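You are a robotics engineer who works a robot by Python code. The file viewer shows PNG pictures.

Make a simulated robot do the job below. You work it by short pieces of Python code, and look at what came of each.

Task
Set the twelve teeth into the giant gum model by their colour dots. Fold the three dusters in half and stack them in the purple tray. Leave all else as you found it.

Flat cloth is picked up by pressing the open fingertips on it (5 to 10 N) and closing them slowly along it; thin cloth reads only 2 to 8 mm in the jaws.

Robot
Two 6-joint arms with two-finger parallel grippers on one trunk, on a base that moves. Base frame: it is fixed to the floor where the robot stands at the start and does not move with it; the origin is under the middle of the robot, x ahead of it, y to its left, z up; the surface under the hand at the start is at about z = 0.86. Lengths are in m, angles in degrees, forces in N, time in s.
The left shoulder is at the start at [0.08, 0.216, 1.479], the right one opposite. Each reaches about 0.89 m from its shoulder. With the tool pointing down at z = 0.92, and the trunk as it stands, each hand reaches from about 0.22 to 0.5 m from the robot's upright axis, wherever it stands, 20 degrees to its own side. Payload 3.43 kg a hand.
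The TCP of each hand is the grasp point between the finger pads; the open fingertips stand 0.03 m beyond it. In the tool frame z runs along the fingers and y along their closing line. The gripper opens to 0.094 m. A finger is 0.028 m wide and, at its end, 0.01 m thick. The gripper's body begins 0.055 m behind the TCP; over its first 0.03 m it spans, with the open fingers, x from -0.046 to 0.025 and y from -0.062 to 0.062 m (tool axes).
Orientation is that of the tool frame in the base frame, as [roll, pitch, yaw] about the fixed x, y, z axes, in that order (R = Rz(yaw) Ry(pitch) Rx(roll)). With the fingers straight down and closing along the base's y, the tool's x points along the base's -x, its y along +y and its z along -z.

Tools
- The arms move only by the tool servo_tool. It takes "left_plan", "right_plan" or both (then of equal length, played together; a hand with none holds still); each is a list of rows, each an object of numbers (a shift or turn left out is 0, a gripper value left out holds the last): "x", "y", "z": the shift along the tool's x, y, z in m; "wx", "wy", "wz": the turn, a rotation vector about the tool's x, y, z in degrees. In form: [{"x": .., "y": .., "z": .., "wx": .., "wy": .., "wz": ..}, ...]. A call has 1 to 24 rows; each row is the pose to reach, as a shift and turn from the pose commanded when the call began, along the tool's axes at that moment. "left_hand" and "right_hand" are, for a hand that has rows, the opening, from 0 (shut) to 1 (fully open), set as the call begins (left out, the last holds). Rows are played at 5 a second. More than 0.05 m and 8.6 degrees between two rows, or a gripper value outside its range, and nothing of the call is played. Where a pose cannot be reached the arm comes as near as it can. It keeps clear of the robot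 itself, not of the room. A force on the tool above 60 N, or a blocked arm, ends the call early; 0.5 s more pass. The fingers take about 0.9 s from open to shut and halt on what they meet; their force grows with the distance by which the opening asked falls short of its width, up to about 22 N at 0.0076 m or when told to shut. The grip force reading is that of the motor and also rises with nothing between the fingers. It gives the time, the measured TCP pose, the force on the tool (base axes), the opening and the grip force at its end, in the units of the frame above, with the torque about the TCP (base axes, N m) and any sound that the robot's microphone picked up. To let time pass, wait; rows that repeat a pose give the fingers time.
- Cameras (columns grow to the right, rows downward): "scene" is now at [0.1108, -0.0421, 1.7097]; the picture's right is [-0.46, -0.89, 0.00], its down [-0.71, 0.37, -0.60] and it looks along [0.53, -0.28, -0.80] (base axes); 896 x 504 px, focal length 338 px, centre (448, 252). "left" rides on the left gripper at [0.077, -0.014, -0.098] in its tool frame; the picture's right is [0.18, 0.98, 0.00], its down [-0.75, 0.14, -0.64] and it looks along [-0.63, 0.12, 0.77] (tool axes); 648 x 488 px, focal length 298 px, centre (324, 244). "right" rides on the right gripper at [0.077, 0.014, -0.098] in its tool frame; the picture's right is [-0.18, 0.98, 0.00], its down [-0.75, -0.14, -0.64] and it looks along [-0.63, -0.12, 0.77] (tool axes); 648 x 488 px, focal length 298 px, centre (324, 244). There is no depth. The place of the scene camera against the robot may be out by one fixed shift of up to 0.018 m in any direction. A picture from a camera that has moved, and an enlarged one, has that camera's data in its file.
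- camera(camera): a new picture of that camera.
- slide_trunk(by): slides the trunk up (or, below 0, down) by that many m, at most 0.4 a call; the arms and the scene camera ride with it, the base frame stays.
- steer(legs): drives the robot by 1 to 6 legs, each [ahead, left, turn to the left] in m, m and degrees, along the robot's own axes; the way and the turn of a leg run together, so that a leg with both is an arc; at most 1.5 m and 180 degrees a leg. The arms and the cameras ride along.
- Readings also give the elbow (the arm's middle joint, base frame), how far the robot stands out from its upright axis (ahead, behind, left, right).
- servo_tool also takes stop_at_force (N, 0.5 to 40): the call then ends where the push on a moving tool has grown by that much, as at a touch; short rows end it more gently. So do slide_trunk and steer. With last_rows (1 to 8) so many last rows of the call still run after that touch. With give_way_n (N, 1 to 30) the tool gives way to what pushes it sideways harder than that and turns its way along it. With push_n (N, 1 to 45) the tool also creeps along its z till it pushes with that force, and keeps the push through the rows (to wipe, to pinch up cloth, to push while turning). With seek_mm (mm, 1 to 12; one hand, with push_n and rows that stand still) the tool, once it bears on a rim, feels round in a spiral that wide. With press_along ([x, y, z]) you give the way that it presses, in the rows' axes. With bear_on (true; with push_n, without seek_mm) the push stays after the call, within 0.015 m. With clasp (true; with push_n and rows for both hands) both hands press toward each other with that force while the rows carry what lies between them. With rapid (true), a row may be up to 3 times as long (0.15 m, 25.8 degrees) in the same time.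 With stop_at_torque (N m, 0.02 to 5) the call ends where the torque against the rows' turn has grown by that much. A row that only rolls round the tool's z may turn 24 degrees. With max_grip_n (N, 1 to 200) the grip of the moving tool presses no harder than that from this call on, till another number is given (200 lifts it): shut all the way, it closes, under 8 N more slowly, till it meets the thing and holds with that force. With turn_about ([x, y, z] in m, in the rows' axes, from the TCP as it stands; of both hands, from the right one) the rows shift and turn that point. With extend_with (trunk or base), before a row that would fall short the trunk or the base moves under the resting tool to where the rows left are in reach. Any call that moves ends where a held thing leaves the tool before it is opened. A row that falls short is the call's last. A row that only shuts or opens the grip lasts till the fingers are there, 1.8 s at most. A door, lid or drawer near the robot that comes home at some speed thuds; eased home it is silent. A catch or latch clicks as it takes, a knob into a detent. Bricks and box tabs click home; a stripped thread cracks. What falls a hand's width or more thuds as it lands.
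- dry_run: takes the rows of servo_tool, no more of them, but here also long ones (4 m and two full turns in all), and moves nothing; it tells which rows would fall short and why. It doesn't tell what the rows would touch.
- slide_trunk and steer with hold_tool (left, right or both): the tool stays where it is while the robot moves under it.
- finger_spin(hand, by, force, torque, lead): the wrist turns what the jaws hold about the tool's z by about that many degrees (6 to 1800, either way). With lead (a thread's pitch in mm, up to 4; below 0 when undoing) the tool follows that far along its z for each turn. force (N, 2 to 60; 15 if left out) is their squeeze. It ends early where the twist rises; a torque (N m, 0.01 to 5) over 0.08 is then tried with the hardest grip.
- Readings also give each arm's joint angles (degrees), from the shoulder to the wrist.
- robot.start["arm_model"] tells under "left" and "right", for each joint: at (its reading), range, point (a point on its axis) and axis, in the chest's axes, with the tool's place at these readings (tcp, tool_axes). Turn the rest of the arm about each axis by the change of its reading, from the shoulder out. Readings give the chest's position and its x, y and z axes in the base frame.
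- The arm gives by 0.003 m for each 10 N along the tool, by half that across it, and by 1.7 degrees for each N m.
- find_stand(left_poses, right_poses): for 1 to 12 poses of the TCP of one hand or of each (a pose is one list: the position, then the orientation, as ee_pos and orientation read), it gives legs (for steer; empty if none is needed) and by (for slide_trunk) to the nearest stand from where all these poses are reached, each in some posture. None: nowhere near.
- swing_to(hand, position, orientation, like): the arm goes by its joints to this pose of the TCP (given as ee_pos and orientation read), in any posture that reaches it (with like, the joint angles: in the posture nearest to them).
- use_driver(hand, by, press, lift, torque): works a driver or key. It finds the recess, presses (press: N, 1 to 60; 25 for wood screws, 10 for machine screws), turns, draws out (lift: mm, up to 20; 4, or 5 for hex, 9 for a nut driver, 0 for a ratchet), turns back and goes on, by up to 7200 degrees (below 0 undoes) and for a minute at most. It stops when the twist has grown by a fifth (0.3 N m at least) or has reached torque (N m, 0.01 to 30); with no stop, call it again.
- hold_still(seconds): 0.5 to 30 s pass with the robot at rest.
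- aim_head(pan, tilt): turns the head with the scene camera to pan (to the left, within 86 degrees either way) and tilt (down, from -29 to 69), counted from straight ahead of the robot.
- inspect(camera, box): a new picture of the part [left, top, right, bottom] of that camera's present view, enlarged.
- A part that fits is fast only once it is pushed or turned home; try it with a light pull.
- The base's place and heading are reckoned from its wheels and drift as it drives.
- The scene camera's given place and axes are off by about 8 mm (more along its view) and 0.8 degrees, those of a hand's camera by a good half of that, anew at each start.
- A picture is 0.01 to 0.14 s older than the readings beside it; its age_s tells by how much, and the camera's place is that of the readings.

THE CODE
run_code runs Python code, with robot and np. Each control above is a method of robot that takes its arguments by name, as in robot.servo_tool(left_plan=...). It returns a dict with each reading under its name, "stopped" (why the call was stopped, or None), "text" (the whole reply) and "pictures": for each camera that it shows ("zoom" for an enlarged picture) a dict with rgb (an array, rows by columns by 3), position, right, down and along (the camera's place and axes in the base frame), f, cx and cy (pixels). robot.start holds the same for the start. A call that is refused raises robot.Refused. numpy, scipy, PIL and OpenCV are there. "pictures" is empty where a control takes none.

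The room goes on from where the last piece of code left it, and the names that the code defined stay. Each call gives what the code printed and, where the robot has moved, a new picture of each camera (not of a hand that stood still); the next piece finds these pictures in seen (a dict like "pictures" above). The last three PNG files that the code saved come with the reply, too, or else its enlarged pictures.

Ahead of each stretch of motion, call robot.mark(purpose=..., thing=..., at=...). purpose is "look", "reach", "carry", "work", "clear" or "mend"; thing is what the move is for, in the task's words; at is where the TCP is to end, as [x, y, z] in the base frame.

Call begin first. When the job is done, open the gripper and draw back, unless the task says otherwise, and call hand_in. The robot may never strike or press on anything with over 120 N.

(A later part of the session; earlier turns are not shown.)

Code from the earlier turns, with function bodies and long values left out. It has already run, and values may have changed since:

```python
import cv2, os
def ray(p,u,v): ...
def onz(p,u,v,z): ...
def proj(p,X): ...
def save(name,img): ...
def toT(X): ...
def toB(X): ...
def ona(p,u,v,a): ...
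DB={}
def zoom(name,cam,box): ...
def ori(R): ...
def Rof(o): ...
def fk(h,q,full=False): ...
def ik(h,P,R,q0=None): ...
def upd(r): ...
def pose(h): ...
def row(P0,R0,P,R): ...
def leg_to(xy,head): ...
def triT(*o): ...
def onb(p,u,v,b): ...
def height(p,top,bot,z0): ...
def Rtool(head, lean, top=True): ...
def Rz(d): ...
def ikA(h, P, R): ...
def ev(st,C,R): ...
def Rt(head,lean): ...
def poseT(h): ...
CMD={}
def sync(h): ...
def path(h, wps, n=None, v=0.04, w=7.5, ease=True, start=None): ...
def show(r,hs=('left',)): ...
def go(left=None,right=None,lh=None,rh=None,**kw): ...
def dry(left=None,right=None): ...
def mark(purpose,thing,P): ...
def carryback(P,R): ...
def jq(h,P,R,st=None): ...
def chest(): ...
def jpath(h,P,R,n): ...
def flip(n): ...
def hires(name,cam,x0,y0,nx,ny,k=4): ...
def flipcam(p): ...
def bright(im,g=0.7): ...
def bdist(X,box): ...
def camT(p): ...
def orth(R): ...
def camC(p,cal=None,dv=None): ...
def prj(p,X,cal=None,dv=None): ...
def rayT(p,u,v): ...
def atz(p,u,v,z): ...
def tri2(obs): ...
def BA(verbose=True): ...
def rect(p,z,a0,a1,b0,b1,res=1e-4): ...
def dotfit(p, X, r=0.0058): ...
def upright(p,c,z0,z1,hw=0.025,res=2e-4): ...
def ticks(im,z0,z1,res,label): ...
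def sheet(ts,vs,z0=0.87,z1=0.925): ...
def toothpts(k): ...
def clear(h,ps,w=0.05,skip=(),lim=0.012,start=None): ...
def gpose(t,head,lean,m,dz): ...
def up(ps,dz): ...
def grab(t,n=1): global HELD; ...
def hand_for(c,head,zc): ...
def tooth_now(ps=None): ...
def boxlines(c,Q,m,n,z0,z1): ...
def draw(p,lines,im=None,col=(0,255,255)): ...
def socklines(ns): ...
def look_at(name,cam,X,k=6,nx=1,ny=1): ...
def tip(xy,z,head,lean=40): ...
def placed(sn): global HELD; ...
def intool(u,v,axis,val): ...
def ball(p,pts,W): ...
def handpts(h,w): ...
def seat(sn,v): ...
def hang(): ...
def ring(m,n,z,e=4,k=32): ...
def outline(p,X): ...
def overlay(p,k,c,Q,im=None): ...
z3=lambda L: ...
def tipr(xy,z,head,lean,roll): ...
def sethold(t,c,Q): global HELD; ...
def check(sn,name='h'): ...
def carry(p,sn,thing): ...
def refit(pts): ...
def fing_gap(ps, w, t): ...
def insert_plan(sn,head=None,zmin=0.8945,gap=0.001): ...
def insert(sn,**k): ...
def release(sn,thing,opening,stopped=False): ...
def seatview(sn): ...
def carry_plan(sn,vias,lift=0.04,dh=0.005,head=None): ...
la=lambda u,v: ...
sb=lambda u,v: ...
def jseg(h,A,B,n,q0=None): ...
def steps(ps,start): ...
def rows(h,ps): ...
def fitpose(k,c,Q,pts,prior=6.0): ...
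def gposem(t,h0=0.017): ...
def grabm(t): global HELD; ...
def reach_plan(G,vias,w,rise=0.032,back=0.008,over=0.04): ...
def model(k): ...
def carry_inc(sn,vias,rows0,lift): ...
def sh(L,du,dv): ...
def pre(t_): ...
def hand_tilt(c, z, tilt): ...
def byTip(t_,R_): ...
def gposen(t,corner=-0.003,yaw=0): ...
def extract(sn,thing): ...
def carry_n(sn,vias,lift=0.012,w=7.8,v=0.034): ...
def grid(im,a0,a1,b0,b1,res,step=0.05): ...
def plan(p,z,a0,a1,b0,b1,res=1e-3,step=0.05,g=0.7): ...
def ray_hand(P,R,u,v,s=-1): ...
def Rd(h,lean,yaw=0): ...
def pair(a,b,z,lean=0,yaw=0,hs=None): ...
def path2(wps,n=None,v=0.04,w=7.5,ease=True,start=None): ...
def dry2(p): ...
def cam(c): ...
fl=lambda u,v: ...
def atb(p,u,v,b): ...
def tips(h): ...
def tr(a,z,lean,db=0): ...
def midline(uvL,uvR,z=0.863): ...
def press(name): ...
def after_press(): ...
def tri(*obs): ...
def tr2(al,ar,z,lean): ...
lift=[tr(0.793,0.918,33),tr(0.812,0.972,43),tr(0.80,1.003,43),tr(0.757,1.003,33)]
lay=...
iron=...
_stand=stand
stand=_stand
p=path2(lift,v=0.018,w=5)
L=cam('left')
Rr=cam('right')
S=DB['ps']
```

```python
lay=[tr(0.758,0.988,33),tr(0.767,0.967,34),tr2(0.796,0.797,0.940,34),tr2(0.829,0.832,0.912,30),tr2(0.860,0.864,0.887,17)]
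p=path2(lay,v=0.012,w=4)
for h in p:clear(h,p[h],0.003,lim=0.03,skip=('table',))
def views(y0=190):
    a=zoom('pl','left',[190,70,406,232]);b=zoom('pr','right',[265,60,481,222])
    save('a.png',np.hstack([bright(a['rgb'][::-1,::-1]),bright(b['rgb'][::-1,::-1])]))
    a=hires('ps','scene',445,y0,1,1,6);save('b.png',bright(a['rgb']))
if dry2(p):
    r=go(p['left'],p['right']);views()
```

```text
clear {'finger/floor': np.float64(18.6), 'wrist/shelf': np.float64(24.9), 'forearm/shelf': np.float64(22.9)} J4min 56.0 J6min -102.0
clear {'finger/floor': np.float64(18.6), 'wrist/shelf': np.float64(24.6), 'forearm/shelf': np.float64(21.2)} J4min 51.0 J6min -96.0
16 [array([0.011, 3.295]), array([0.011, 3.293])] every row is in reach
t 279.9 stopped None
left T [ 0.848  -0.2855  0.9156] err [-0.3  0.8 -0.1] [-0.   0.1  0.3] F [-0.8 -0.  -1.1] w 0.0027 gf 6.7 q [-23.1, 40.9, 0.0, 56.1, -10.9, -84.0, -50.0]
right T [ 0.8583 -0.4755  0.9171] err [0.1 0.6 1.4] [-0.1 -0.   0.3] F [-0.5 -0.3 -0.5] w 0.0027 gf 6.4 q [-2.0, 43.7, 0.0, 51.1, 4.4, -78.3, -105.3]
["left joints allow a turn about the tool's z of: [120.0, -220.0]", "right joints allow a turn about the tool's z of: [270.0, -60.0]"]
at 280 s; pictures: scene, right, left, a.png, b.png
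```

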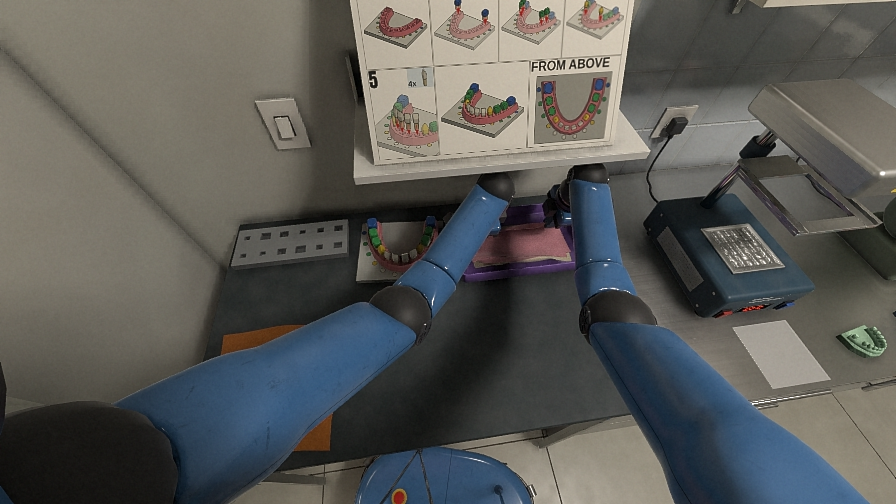

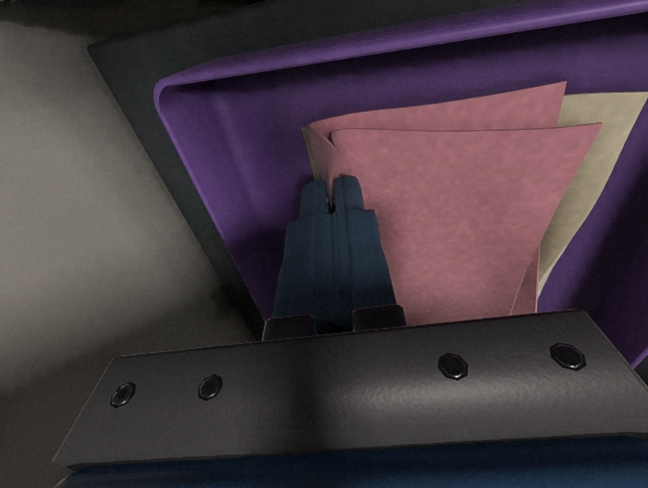

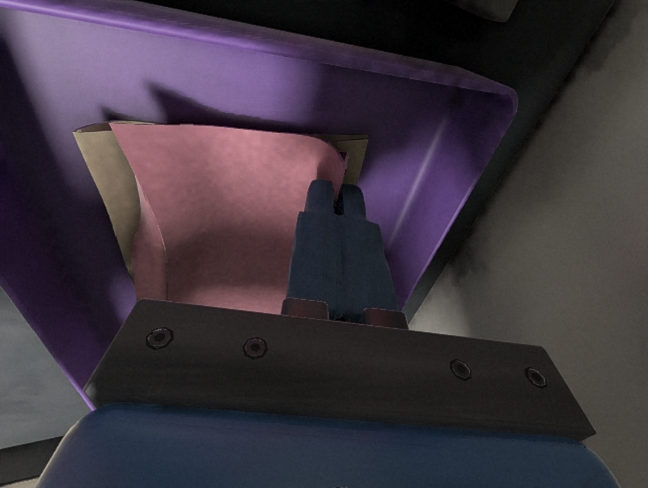

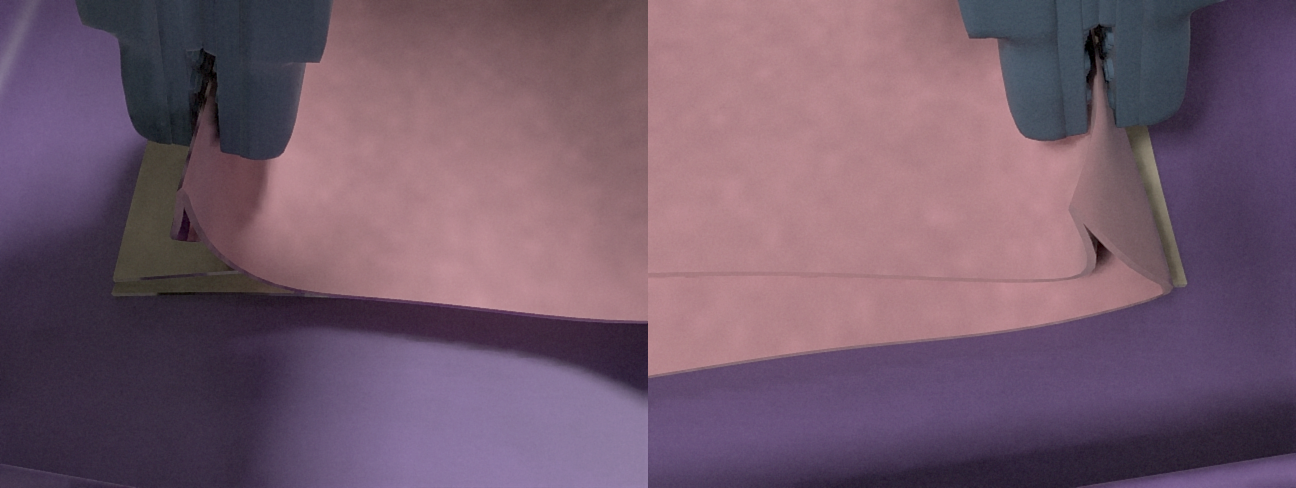

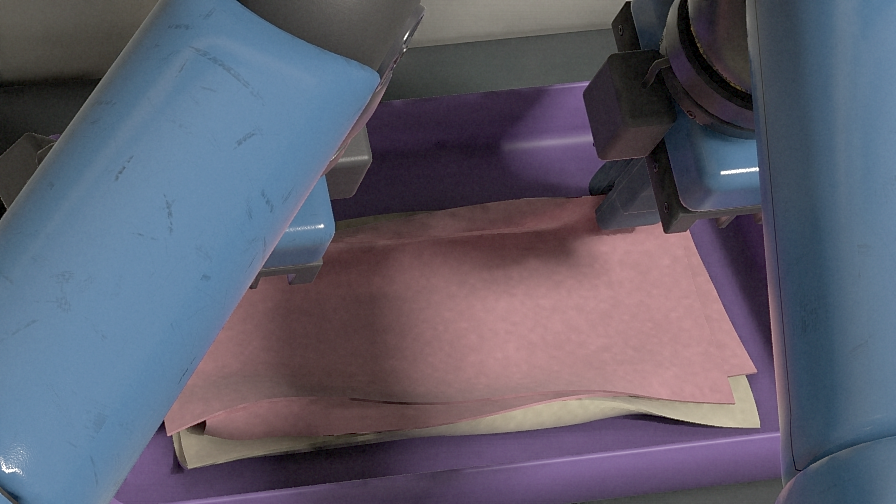

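```python
L=cam('left');Rr=cam('right');S=DB['ps'];print(tips('left'),tips('right'))
print('top L',tri((L,*fl(109,121)),(S,165,433)),'top R',tri((Rr,*fl(602,123)),(S,735,404)),'bot R',tri((Rr,*fl(566,81)),(S,757,373)))
print('bot L',atz(S,206,436,0.876),atz(S,206,436,0.88))
a=zoom('pl','left',[50,90,266,252]);b=zoom('pr','right',[440,60,648,216])
save('a.png',np.hstack([bright(a['rgb'][::-1,::-1]),cv2.resize(bright(b['rgb'][::-1,::-1]),(648,a['rgb'].shape[0]))]))
save('b.png',plan(S,0.874,0.70,0.96,-0.57,-0.19,res=0.0004))
```

```text
[ 0.8567 -0.2852  0.8869] [ 0.8671 -0.4752  0.8884]
top L (array([ 0.7692, -0.2554,  0.883 ]), [0.0, 0.0]) top R (array([ 0.7671, -0.5029,  0.8707]), [0.3, 0.3]) bot R (array([ 0.7824, -0.5179,  0.87  ]), [0.3, 0.3])
bot L [ 0.7705 -0.2736  0.876 ] [ 0.768  -0.2728  0.88  ]
at 280 s; pictures: a.png, b.png
```

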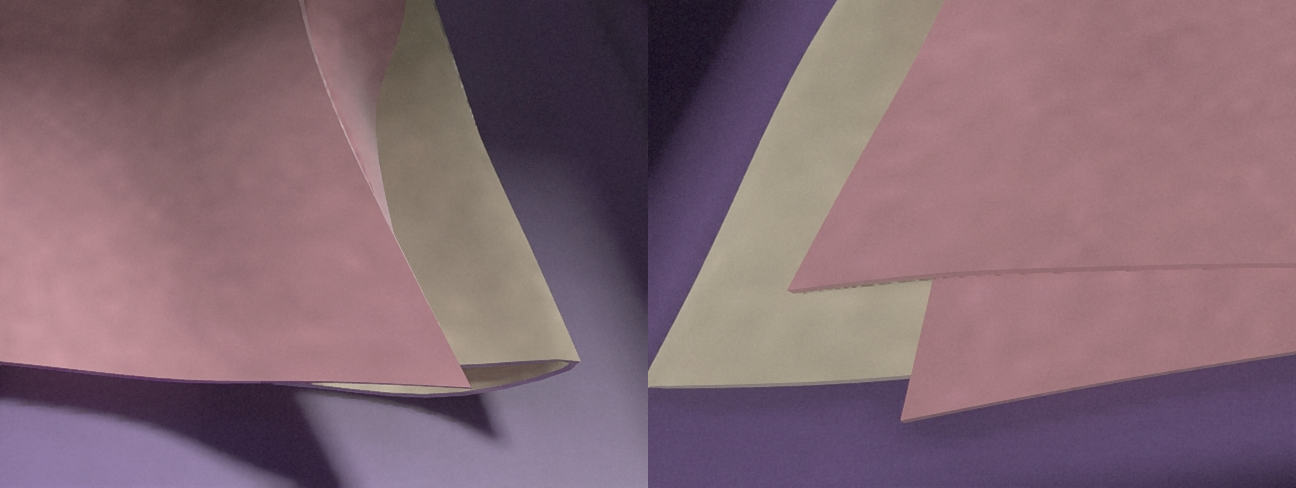

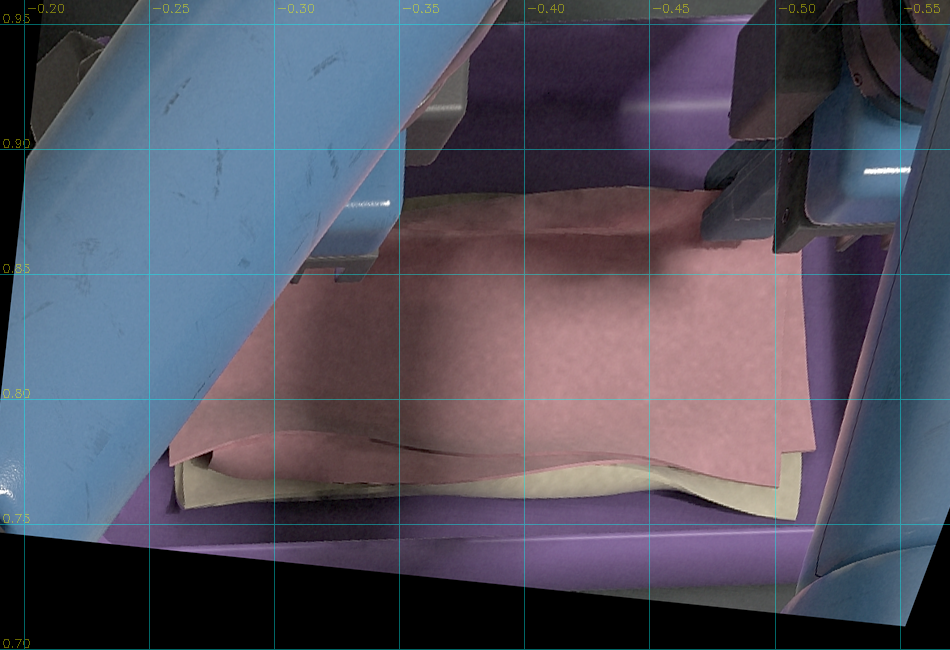

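```python
loop=[tr(0.866,0.912,32),tr(0.862,0.945,44),tr(0.838,0.978,47),tr(0.80,0.980,41),tr(0.770,0.974,35)]
p=path2(loop,v=0.016,w=6)
for h in p:clear(h,p[h],0.003,lim=0.035,skip=('table',))
if dry2(p):
    r=go(p['left'],p['right'])
    a=zoom('pl','left',[170,50,386,212]);b=zoom('pr','right',[275,40,491,202])
    save('a.png',np.hstack([bright(a['rgb'][::-1,::-1]),bright(b['rgb'][::-1,::-1])]))
    a=hires('ps','scene',445,200,1,1,6);save('b.png',bright(a['rgb']))
```

```text
clear {'finger/floor': np.float64(19.7), 'wrist/shelf': np.float64(26.9), 'forearm/shelf': np.float64(23.6)} J4min 57.0 J6min -95.0
clear {'finger/floor': np.float64(19.7), 'wrist/shelf': np.float64(26.9), 'forearm/shelf': np.float64(21.5)} J4min 52.0 J6min -88.0
13 [array([0.015, 5.512]), array([0.015, 5.512])] every row is in reach
t 282.9 stopped None
left T [ 0.7491 -0.2892  0.9985] err [-0.8  0.2 -0.1] [0.39 0.21 0.2 ] F [ 0.3 -0.2 -0.4] w 0.0027 gf 7.1 q [-35.4, 24.1, 0.0, 95.2, -27.2, -95.7, -46.3]
right T [ 0.7559 -0.479   0.9996] err [0.1 0.3 1. ] [-0.1 -0.1  0.2] F [-1.3  0.6 -1.7] w 0.0027 gf 6.6 q [3.3, 19.4, 0.0, 102.7, 11.4, -88.7, -107.1]
["left joints allow a turn about the tool's z of: [120.0, -210.0]", "right joints allow a turn about the tool's z of: [280.0, -60.0]"]
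at 284 s; pictures: scene, right, left, a.png, b.png
```

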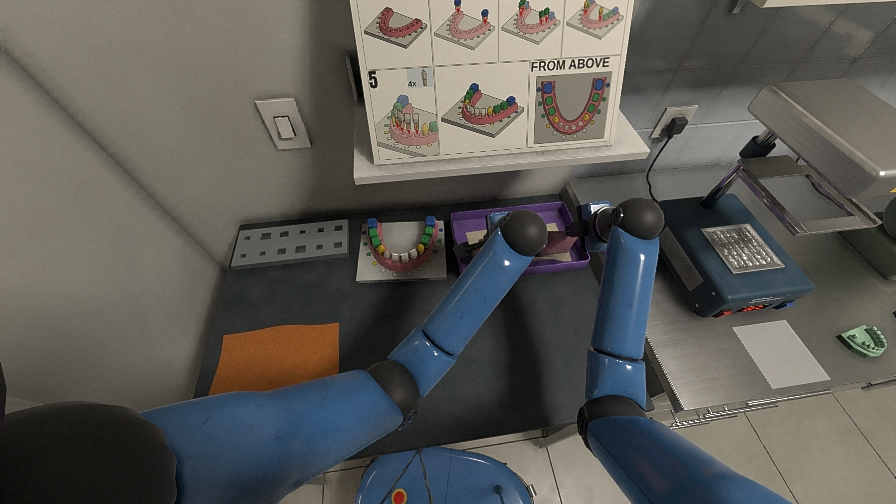

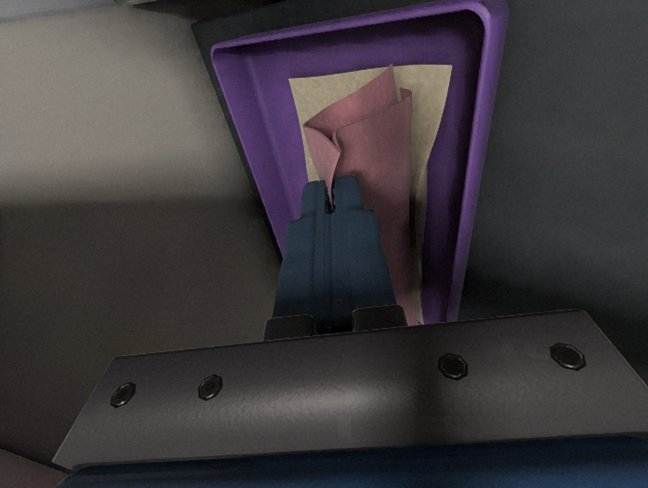

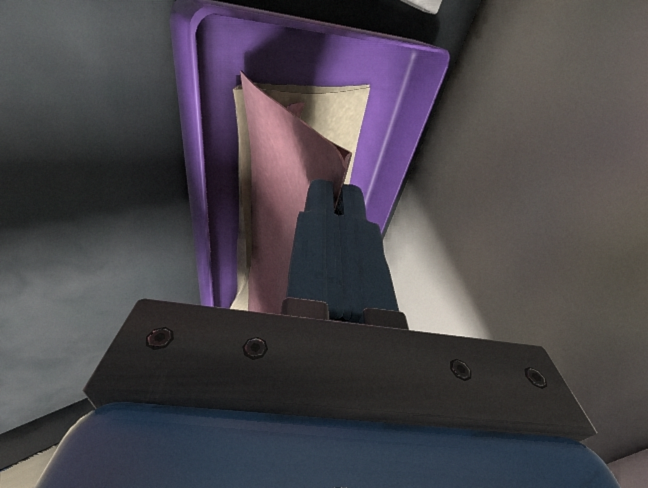

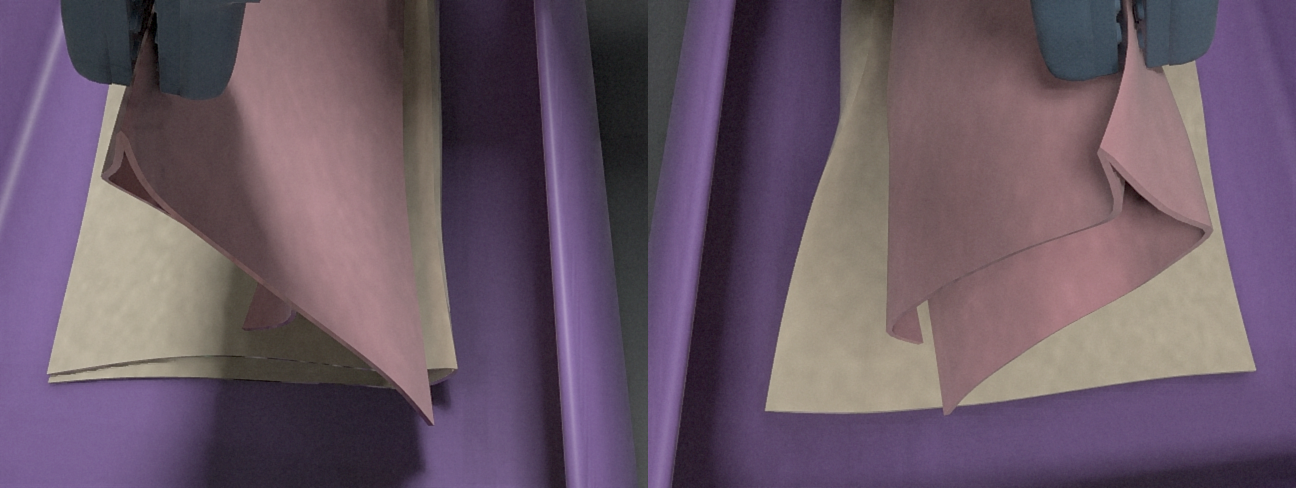

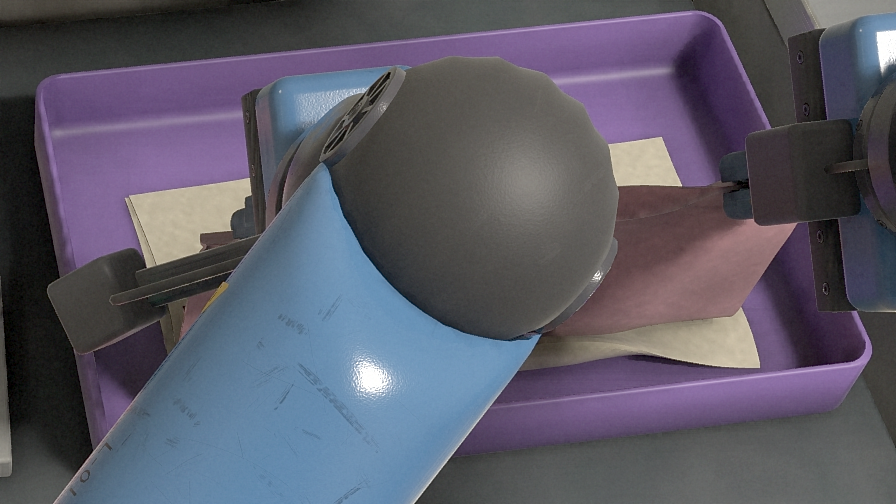

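```python
p=path2([tr(0.757,0.992,33),tr(0.741,1.0,31)],v=0.012,w=6)
r=go(p['left'],p['right'])
a=zoom('pl','left',[170,50,386,212]);b=zoom('pr','right',[275,40,491,202])
save('a.png',np.hstack([bright(a['rgb'][::-1,::-1]),bright(b['rgb'][::-1,::-1])]))
```

```text
t 285.1 stopped None
left T [ 0.7222 -0.2903  1.0258] err [-0.4 -0.   0.1] [0.4  0.11 0.4 ] F [-0.1 -0.  -1.6] w 0.0027 gf 6.9 q [-36.9, 25.2, 0.0, 100.2, -25.7, -104.8, -47.3]
right T [ 0.7288 -0.4802  1.0266] err [ 0.2 -0.1  0.9] [ 0.1 -0.1  0.2] F [-1.2  0.6 -1.2] w 0.0027 gf 6.9 q [4.1, 20.1, 0.0, 108.7, 10.9, -99.3, -106.4]
["left joints allow a turn about the tool's z of: [120.0, -220.0]", "right joints allow a turn about the tool's z of: [270.0, -60.0]"]
at 286 s; pictures: scene, right, left, a.png
```

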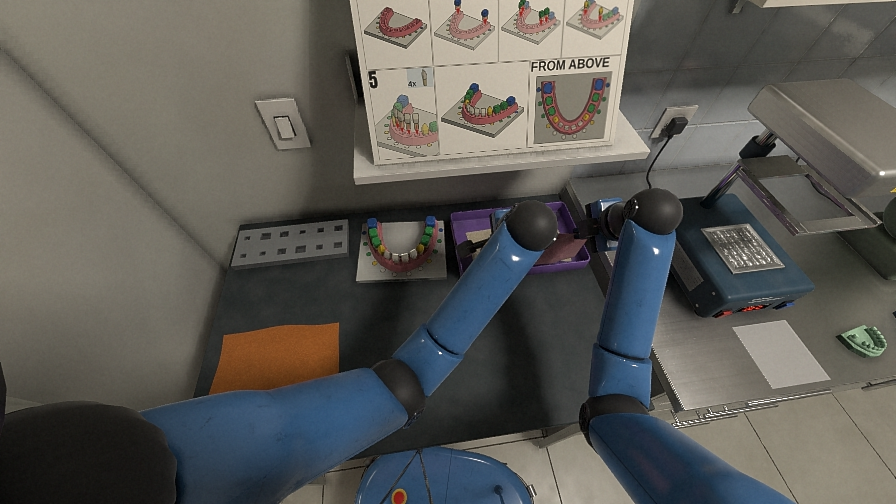

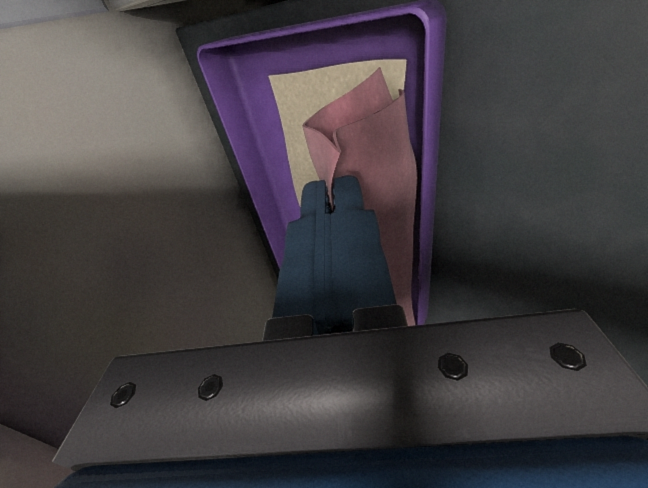

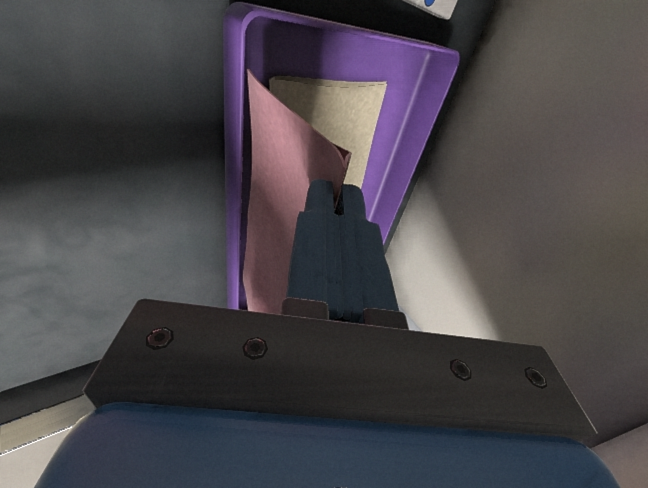

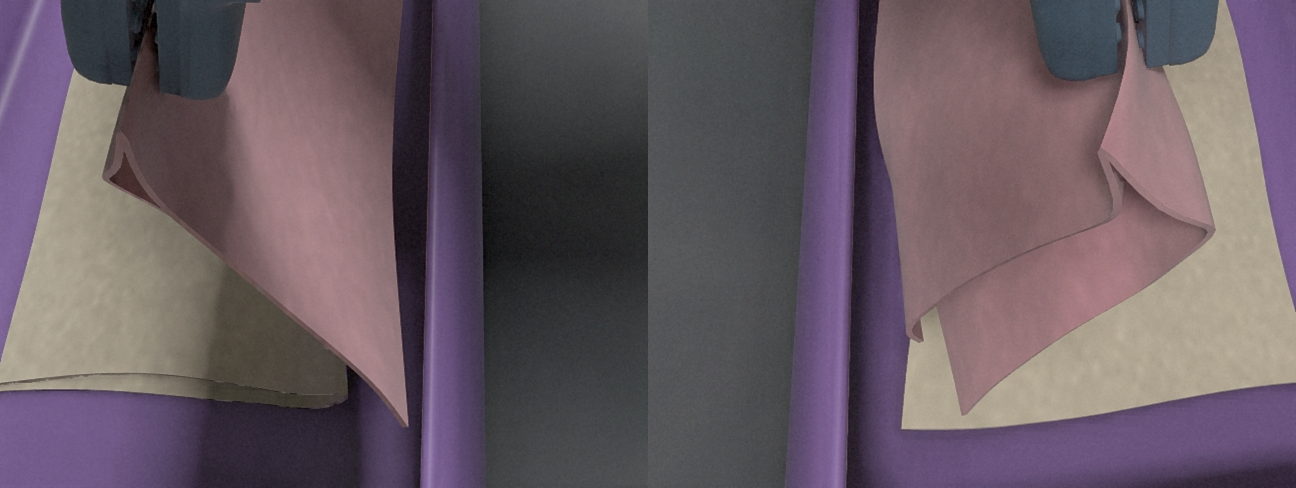

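```python
lay=[tr(0.743,0.985,31),tr(0.752,0.972,32),tr(0.771,0.960,34),tr2(0.798,0.800,0.938,34),tr2(0.829,0.833,0.911,30),tr2(0.858,0.867,0.887,17)]
p=path2(lay,v=0.012,w=4)
for h in p:clear(h,p[h],0.003,lim=0.03,skip=('table',))
if dry2(p):
    r=go(p['left'],p['right'])
    a=zoom('pl','left',[60,70,384,314]);b=zoom('pr','right',[290,50,614,294])
    save('a.png',np.hstack([bright(a['rgb'][::-1,::-1]),bright(b['rgb'][::-1,::-1])]))
    S=hires('ps','scene',445,195,1,1,6);save('b.png',plan(S,0.874,0.70,0.96,-0.57,-0.19,res=0.0004))
```

```text
clear {'finger/floor': np.float64(18.6), 'wrist/shelf': np.float64(25.5), 'forearm/shelf': np.float64(23.5)} J4min 56.0 J6min -104.0
clear {'finger/floor': np.float64(18.6), 'wrist/shelf': np.float64(25.3), 'forearm/shelf': np.float64(20.3)} J4min 49.0 J6min -99.0
16 [array([0.011, 3.595]), array([0.012, 3.394])] every row is in reach
t 290.8 stopped None
left T [ 0.8464 -0.2853  0.9162] err [0.2 1.  0.5] [0.1 0.1 0.2] F [-0.3  0.2 -0.6] w 0.0027 gf 6.7 q [-23.2, 40.6, 0.0, 56.7, -10.9, -84.4, -50.0]
right T [ 0.8617 -0.4751  0.9167] err [0.5 0.8 1. ] [-0.2  -0.11  0.1 ] F [-0.8  0.4 -0.3] w 0.0027 gf 6.7 q [-2.2, 44.5, 0.0, 49.6, 4.2, -77.5, -105.0]
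["left joints allow a turn about the tool's z of: [120.0, -220.0]", "right joints allow a turn about the tool's z of: [270.0, -60.0]"]
at 291 s; pictures: scene, right, left, a.png, b.png
```

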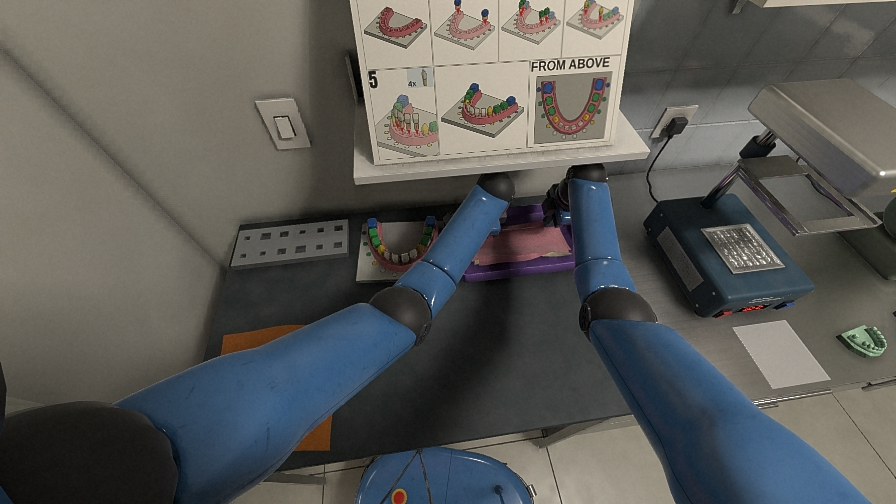

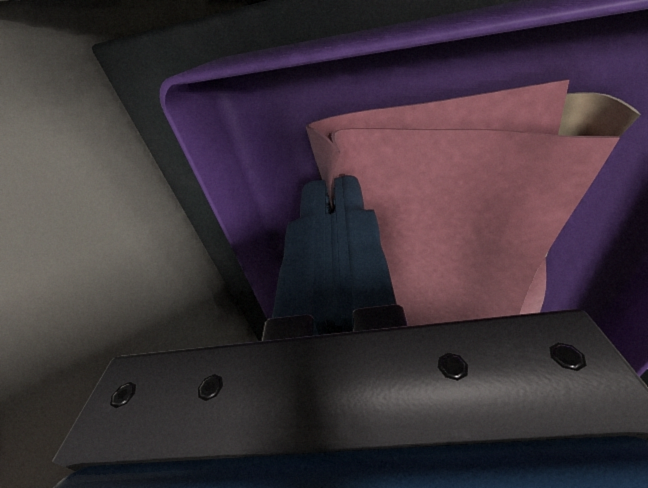

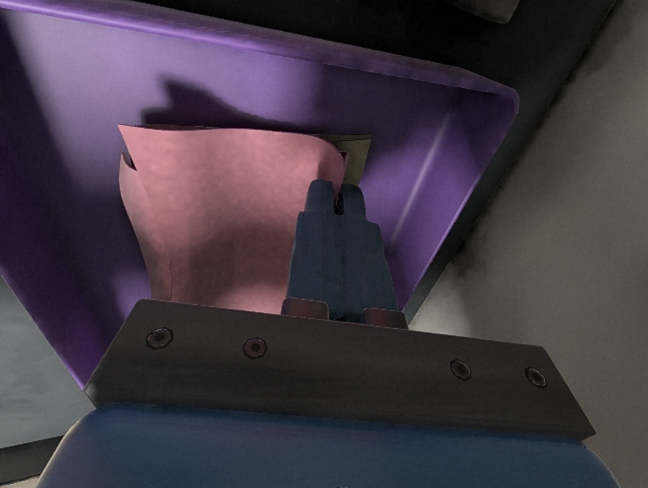

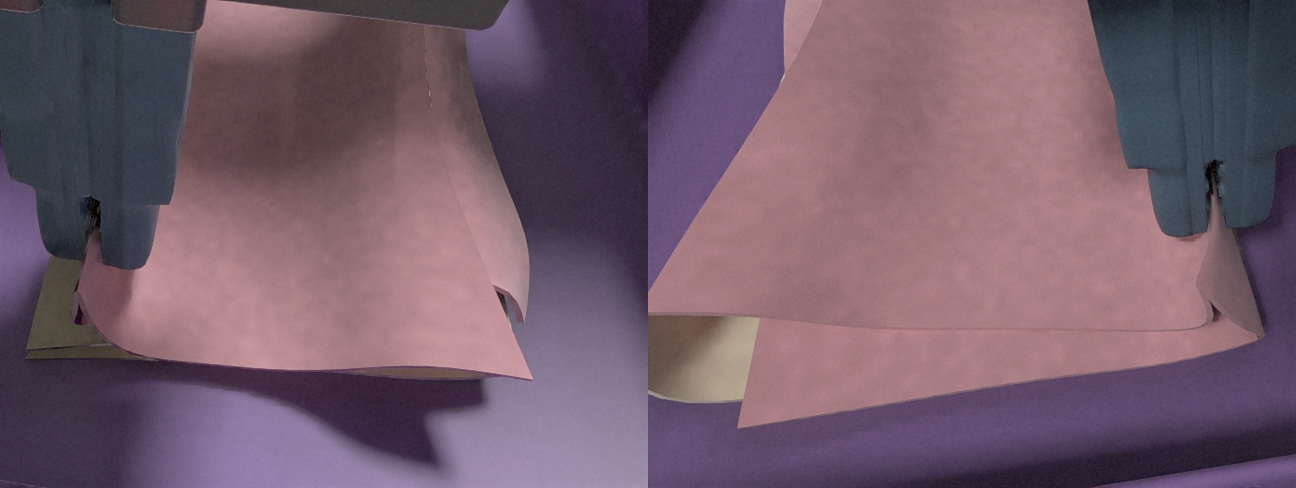

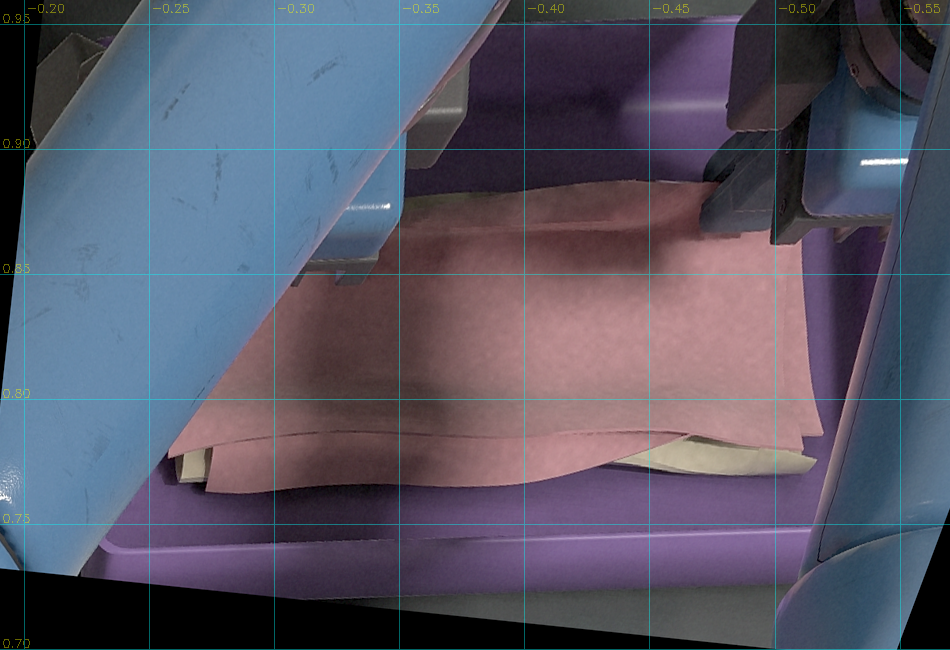

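```python
L=cam('left');Rr=cam('right');S=DB['ps']
a=zoom('pl','left',[90,90,252,212]);b=zoom('pr','right',[486,60,648,182])
save('a.png',np.hstack([bright(a['rgb'][::-1,::-1]),bright(b['rgb'][::-1,::-1])]))
save('b.png',bright(S['rgb']))
```

```text
at 291 s; pictures: a.png, b.png
```

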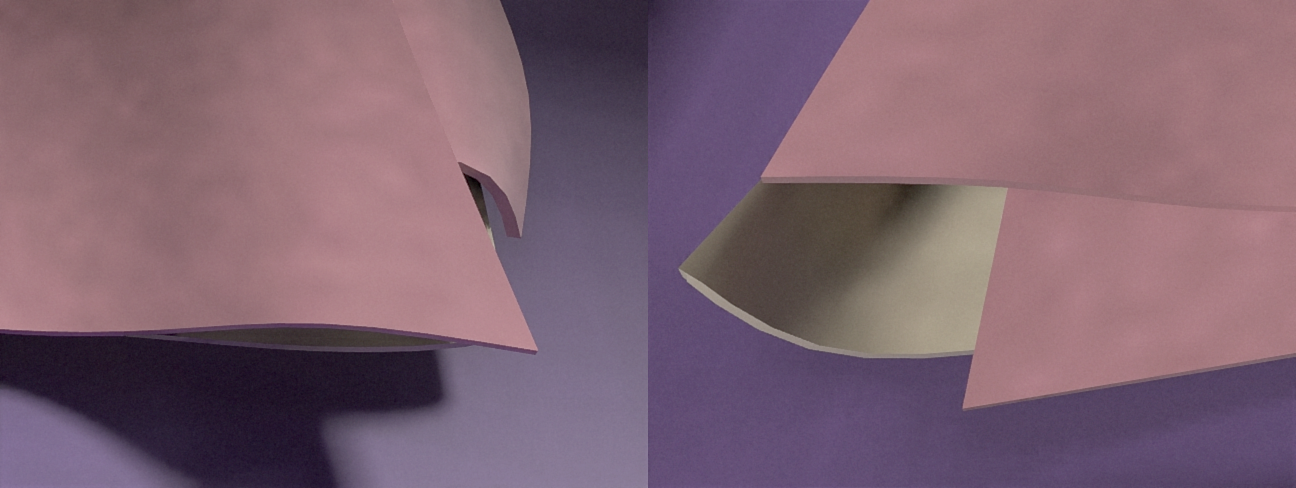

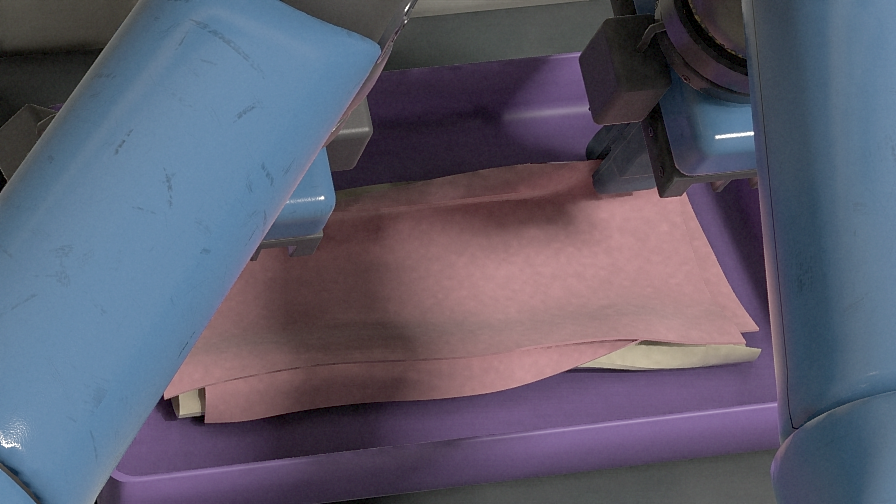

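```python
p=path2([tr2(0.842,0.849,0.887,14)],n=3)
r=go(p['left'],p['right'])
a=zoom('pl','left',[60,70,384,314]);b=zoom('pr','right',[324,50,648,294])
save('a.png',np.hstack([bright(a['rgb'][::-1,::-1]),bright(b['rgb'][::-1,::-1])]))
S=hires('ps','scene',445,195,1,1,6);save('b.png',bright(S['rgb']))
```

```text
t 292.6 stopped None
left T [ 0.8308 -0.2856  0.9171] err [-1.   1.2  1. ] [0.1 0.1 0.2] F [ 0.7 -0.7 -1.2] w 0.0027 gf 6.6 q [-23.5, 39.7, 0.0, 59.1, -9.0, -88.1, -50.1]
right T [ 0.8452 -0.4758  0.9171] err [0.5 0.7 1. ] [-0.  -0.   0.1] F [-0.8  0.1 -0.3] w 0.0027 gf 6.5 q [-1.9, 43.1, 0.0, 52.8, 3.6, -82.3, -104.9]
["left joints allow a turn about the tool's z of: [120.0, -220.0]", "right joints allow a turn about the tool's z of: [270.0, -60.0]"]
at 293 s; pictures: scene, right, left, a.png, b.png
```

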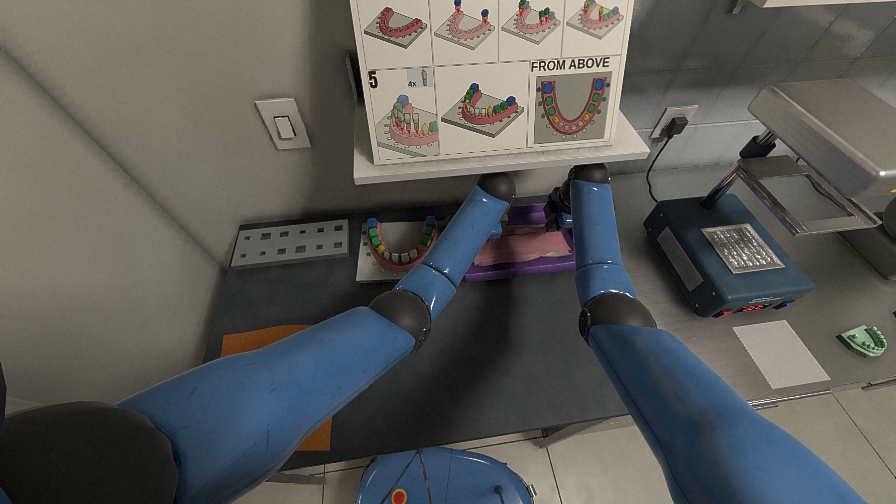

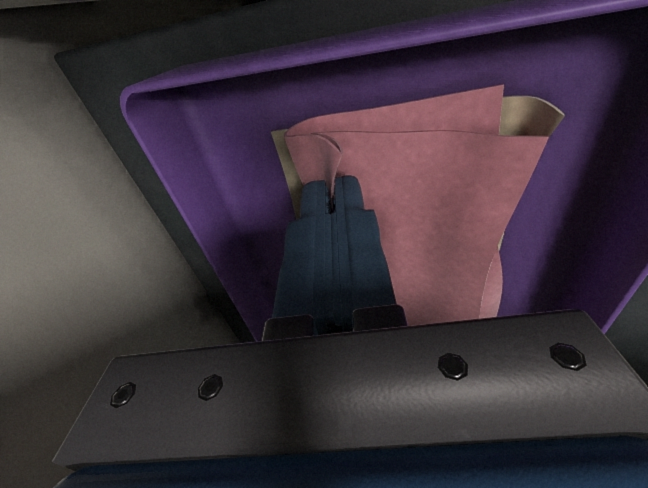

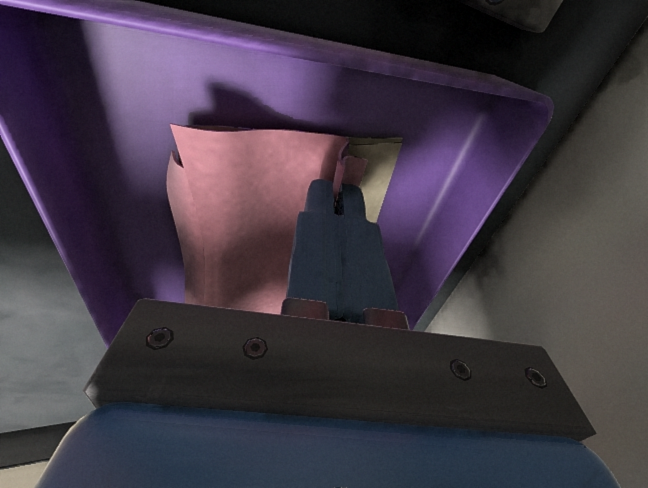

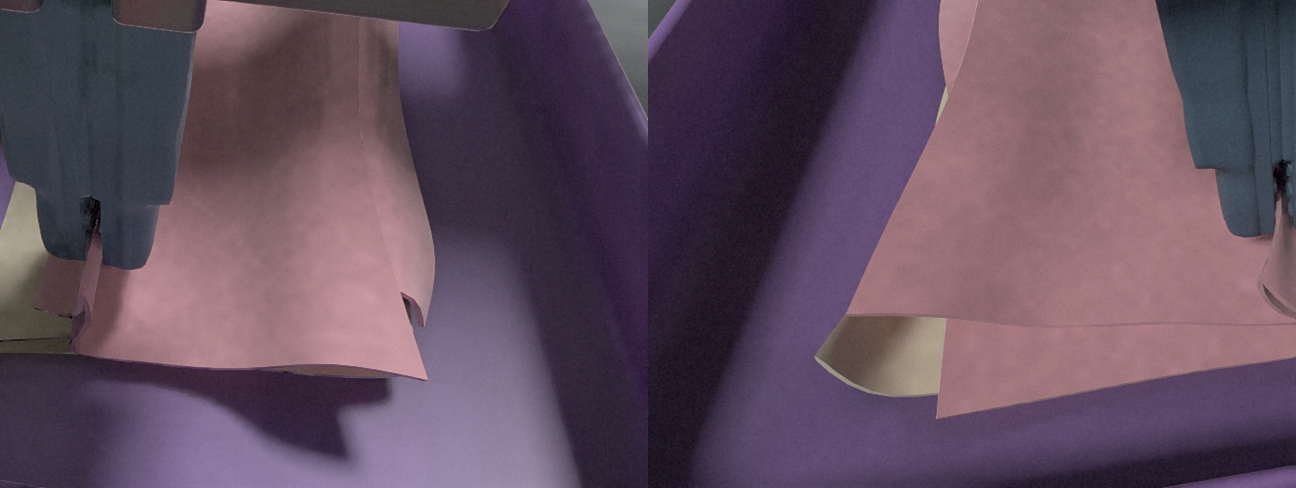

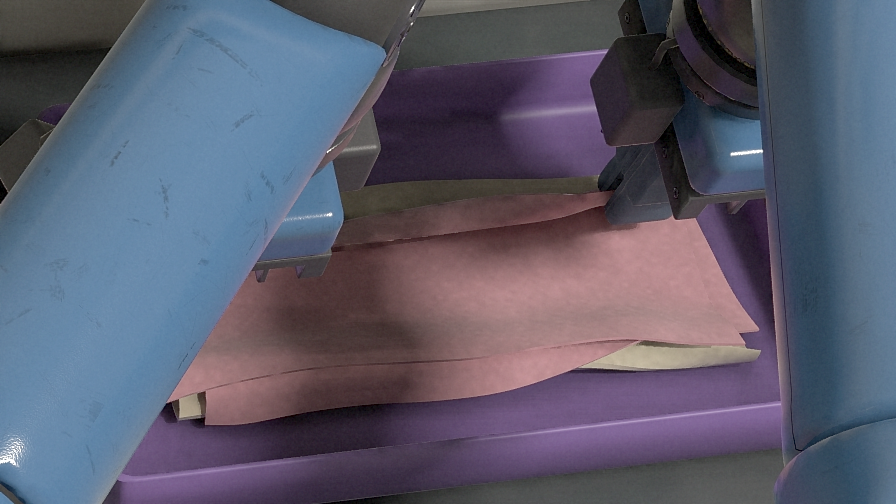

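```python
ex=[tr(0.845,0.92,33),tr(0.815,0.956,41),tr(0.77,0.960,37),tr(0.722,0.958,34)]
p=path2(ex,v=0.016,w=6)
for h in p:clear(h,p[h],0.003,lim=0.03,skip=('table',))
if dry2(p):
    mark('mend','pink duster',pair(0.585,-0.28,0.878,15,0)['left'][0])
    r=go(p['left'],p['right'])
    z0=stand()[3];r=upd(robot.slide_trunk(by=0.075));dz=stand()[3]-z0
    for h in p:CMD[h]=up(CMD[h],dz)
    show(r,('left','right'));print(stand())
    S=hires('ps','scene',440,215,1,1,6);save('b.png',bright(S['rgb']))
```

```text
clear {'finger/floor': np.float64(20.4), 'wrist/shelf': np.float64(21.3), 'forearm/shelf': np.float64(19.3)} J4min 59.0 J6min -98.0
clear {'finger/floor': np.float64(20.4), 'wrist/shelf': np.float64(21.3), 'forearm/shelf': np.float64(19.3)} J4min 54.0 J6min -90.0
13 [array([0.016, 5.886]), array([0.016, 5.886])] every row is in reach
t 295.7 stopped None
left T [ 0.7015 -0.2904  0.9841] err [-0.8  0.5  1.2] [0.1 0.1 0.1] F [ 1.  -0.1 -0.4] w 0.0027 gf 7.0 q [-39.8, 19.3, 0.0, 100.1, -28.2, -98.2, -42.8]
right T [ 0.7086 -0.4806  0.984 ] err [0.3 0.2 1.1] [0.1 0.  0. ] F [-0.5 -0.3 -1.5] w 0.0027 gf 6.7 q [5.5, 12.6, 0.0, 110.0, 12.3, -90.5, -108.5]
["left joints allow a turn about the tool's z of: [130.0, -210.0]", "right joints allow a turn about the tool's z of: [280.0, -60.0]"]
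t 297.3 stopped None
left T [ 0.7017 -0.2906  1.0584] err [-0.6  0.3  0.7] [0.1 0.1 0.1] F [-0.6 -0.4 -2.1] w 0.0027 gf 7.1 q [-39.8, 19.4, 0.0, 100.0, -28.2, -98.1, -42.8]
right T [ 0.7083 -0.4807  1.0586] err [0.  0.1 0.9] [ 0.1 -0.1 -0. ] F [-0.  -0.4 -0.8] w 0.0027 gf 6.9 q [5.5, 12.5, 0.0, 110.0, 12.3, -90.5, -108.6]
(np.float64(0.1946665364532962), np.float64(-0.11489151224210385), -14.899999999999999, np.float64(1.4348))
at 298 s; pictures: scene, right, left, b.png
```

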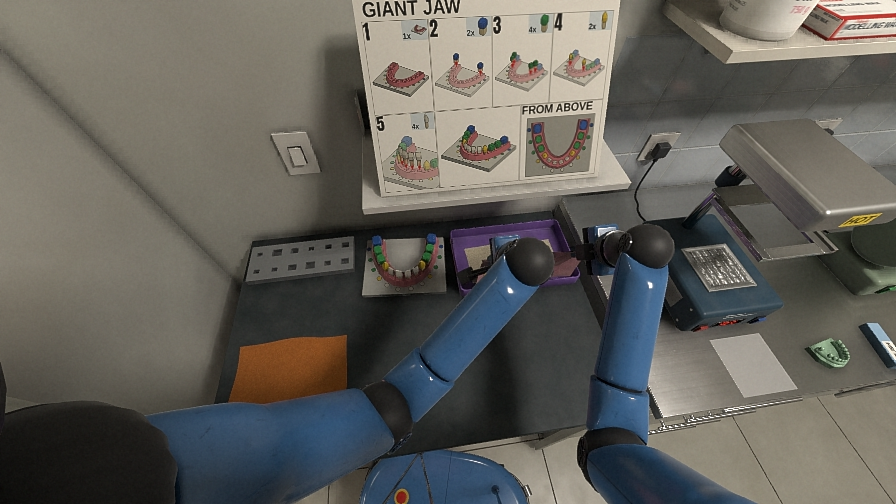

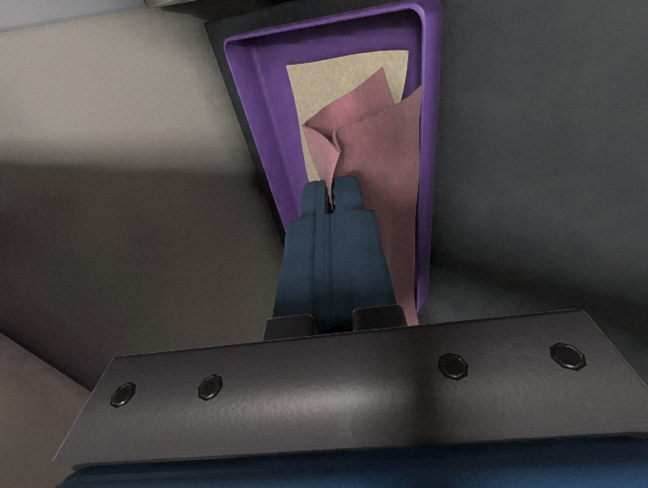

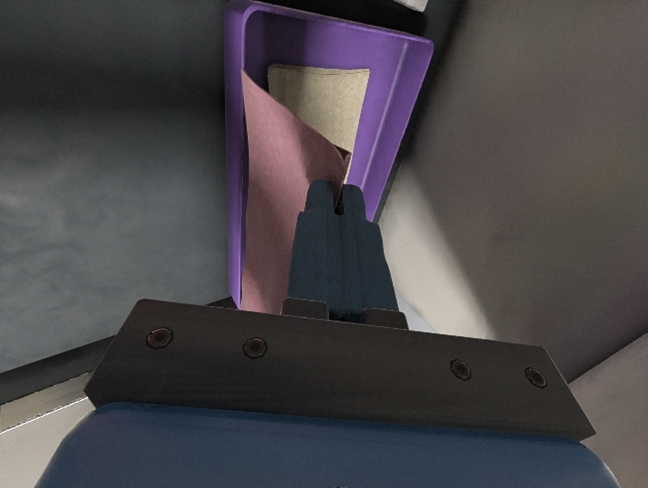

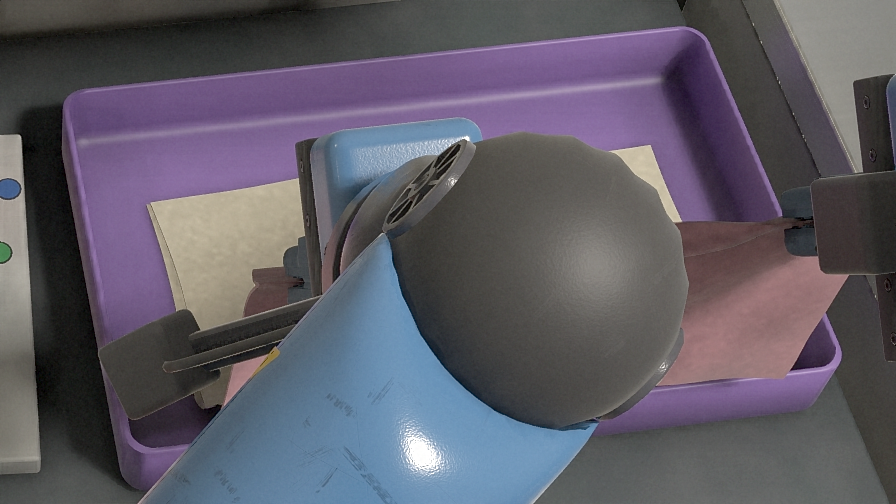

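```python
for bc in(-0.30,-0.24,-0.18):
    seq=[]
    for a_,z_,ln in((0.685,0.862,0),(0.63,0.93,5),(0.565,0.955,12),(0.50,0.925,12),(0.445,0.875,10)):
        seq.append({'left':byTip(np.array([a_,bc+0.08,z_]),Rt(0,ln)),'right':byTip(np.array([a_-0.025,bc-0.138,z_]),Rd('right',ln))})
    print(bc,[[jq(h,*x[h])[0].astype(int).tolist() for h in x] for x in seq[::2]])
    print(robot.dry_run(left_plan=rows('left',[x['left'] for x in seq]),right_plan=rows('right',[x['right'] for x in seq]))['text'][:700])
```

```text
-0.3 [[[-24, 17, 79, 0, -96, -39], [3, 16, 81, 0, -97, -102]], [[-42, 2, 115, 11, -110, -53], [-4, -7, 125, 4, -106, -107]], [[-60, -8, 111, 10, -100, -73], [-15, -27, 126, 5, -90, -120]]]
left hand would fall short: row 5 (row 5: the arm would meet the robot's body; short by 0.005 m and 0.0 degrees; the last pose is in reach with the trunk moved by 0.05 m; with extend_with the robot looks for a place from which the rows are in reach)
-0.24 [[[-18, 11, 87, 0, -98, -33], [10, 14, 83, 0, -97, -94]], [[-36, -6, 123, 10, -110, -47], [8, -9, 127, 2, -105, -97]], [[-57, -17, 119, 10, -98, -70], [3, -31, 128, 2, -87, -102]]]
every row is in reach
-0.18 [[[-11, 7, 93, 0, -100, -26], [18, 14, 83, 0, -97, -87]], [[-28, -13, 130, 8, -108, -39], [20, -10, 127, -1, -105, -85]], [[-51, -27, 125, 9, -95, -65], [24, -31, 128, -2, -87, -81]]]
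every row is in reach
at 300 s; pictures: scene
```

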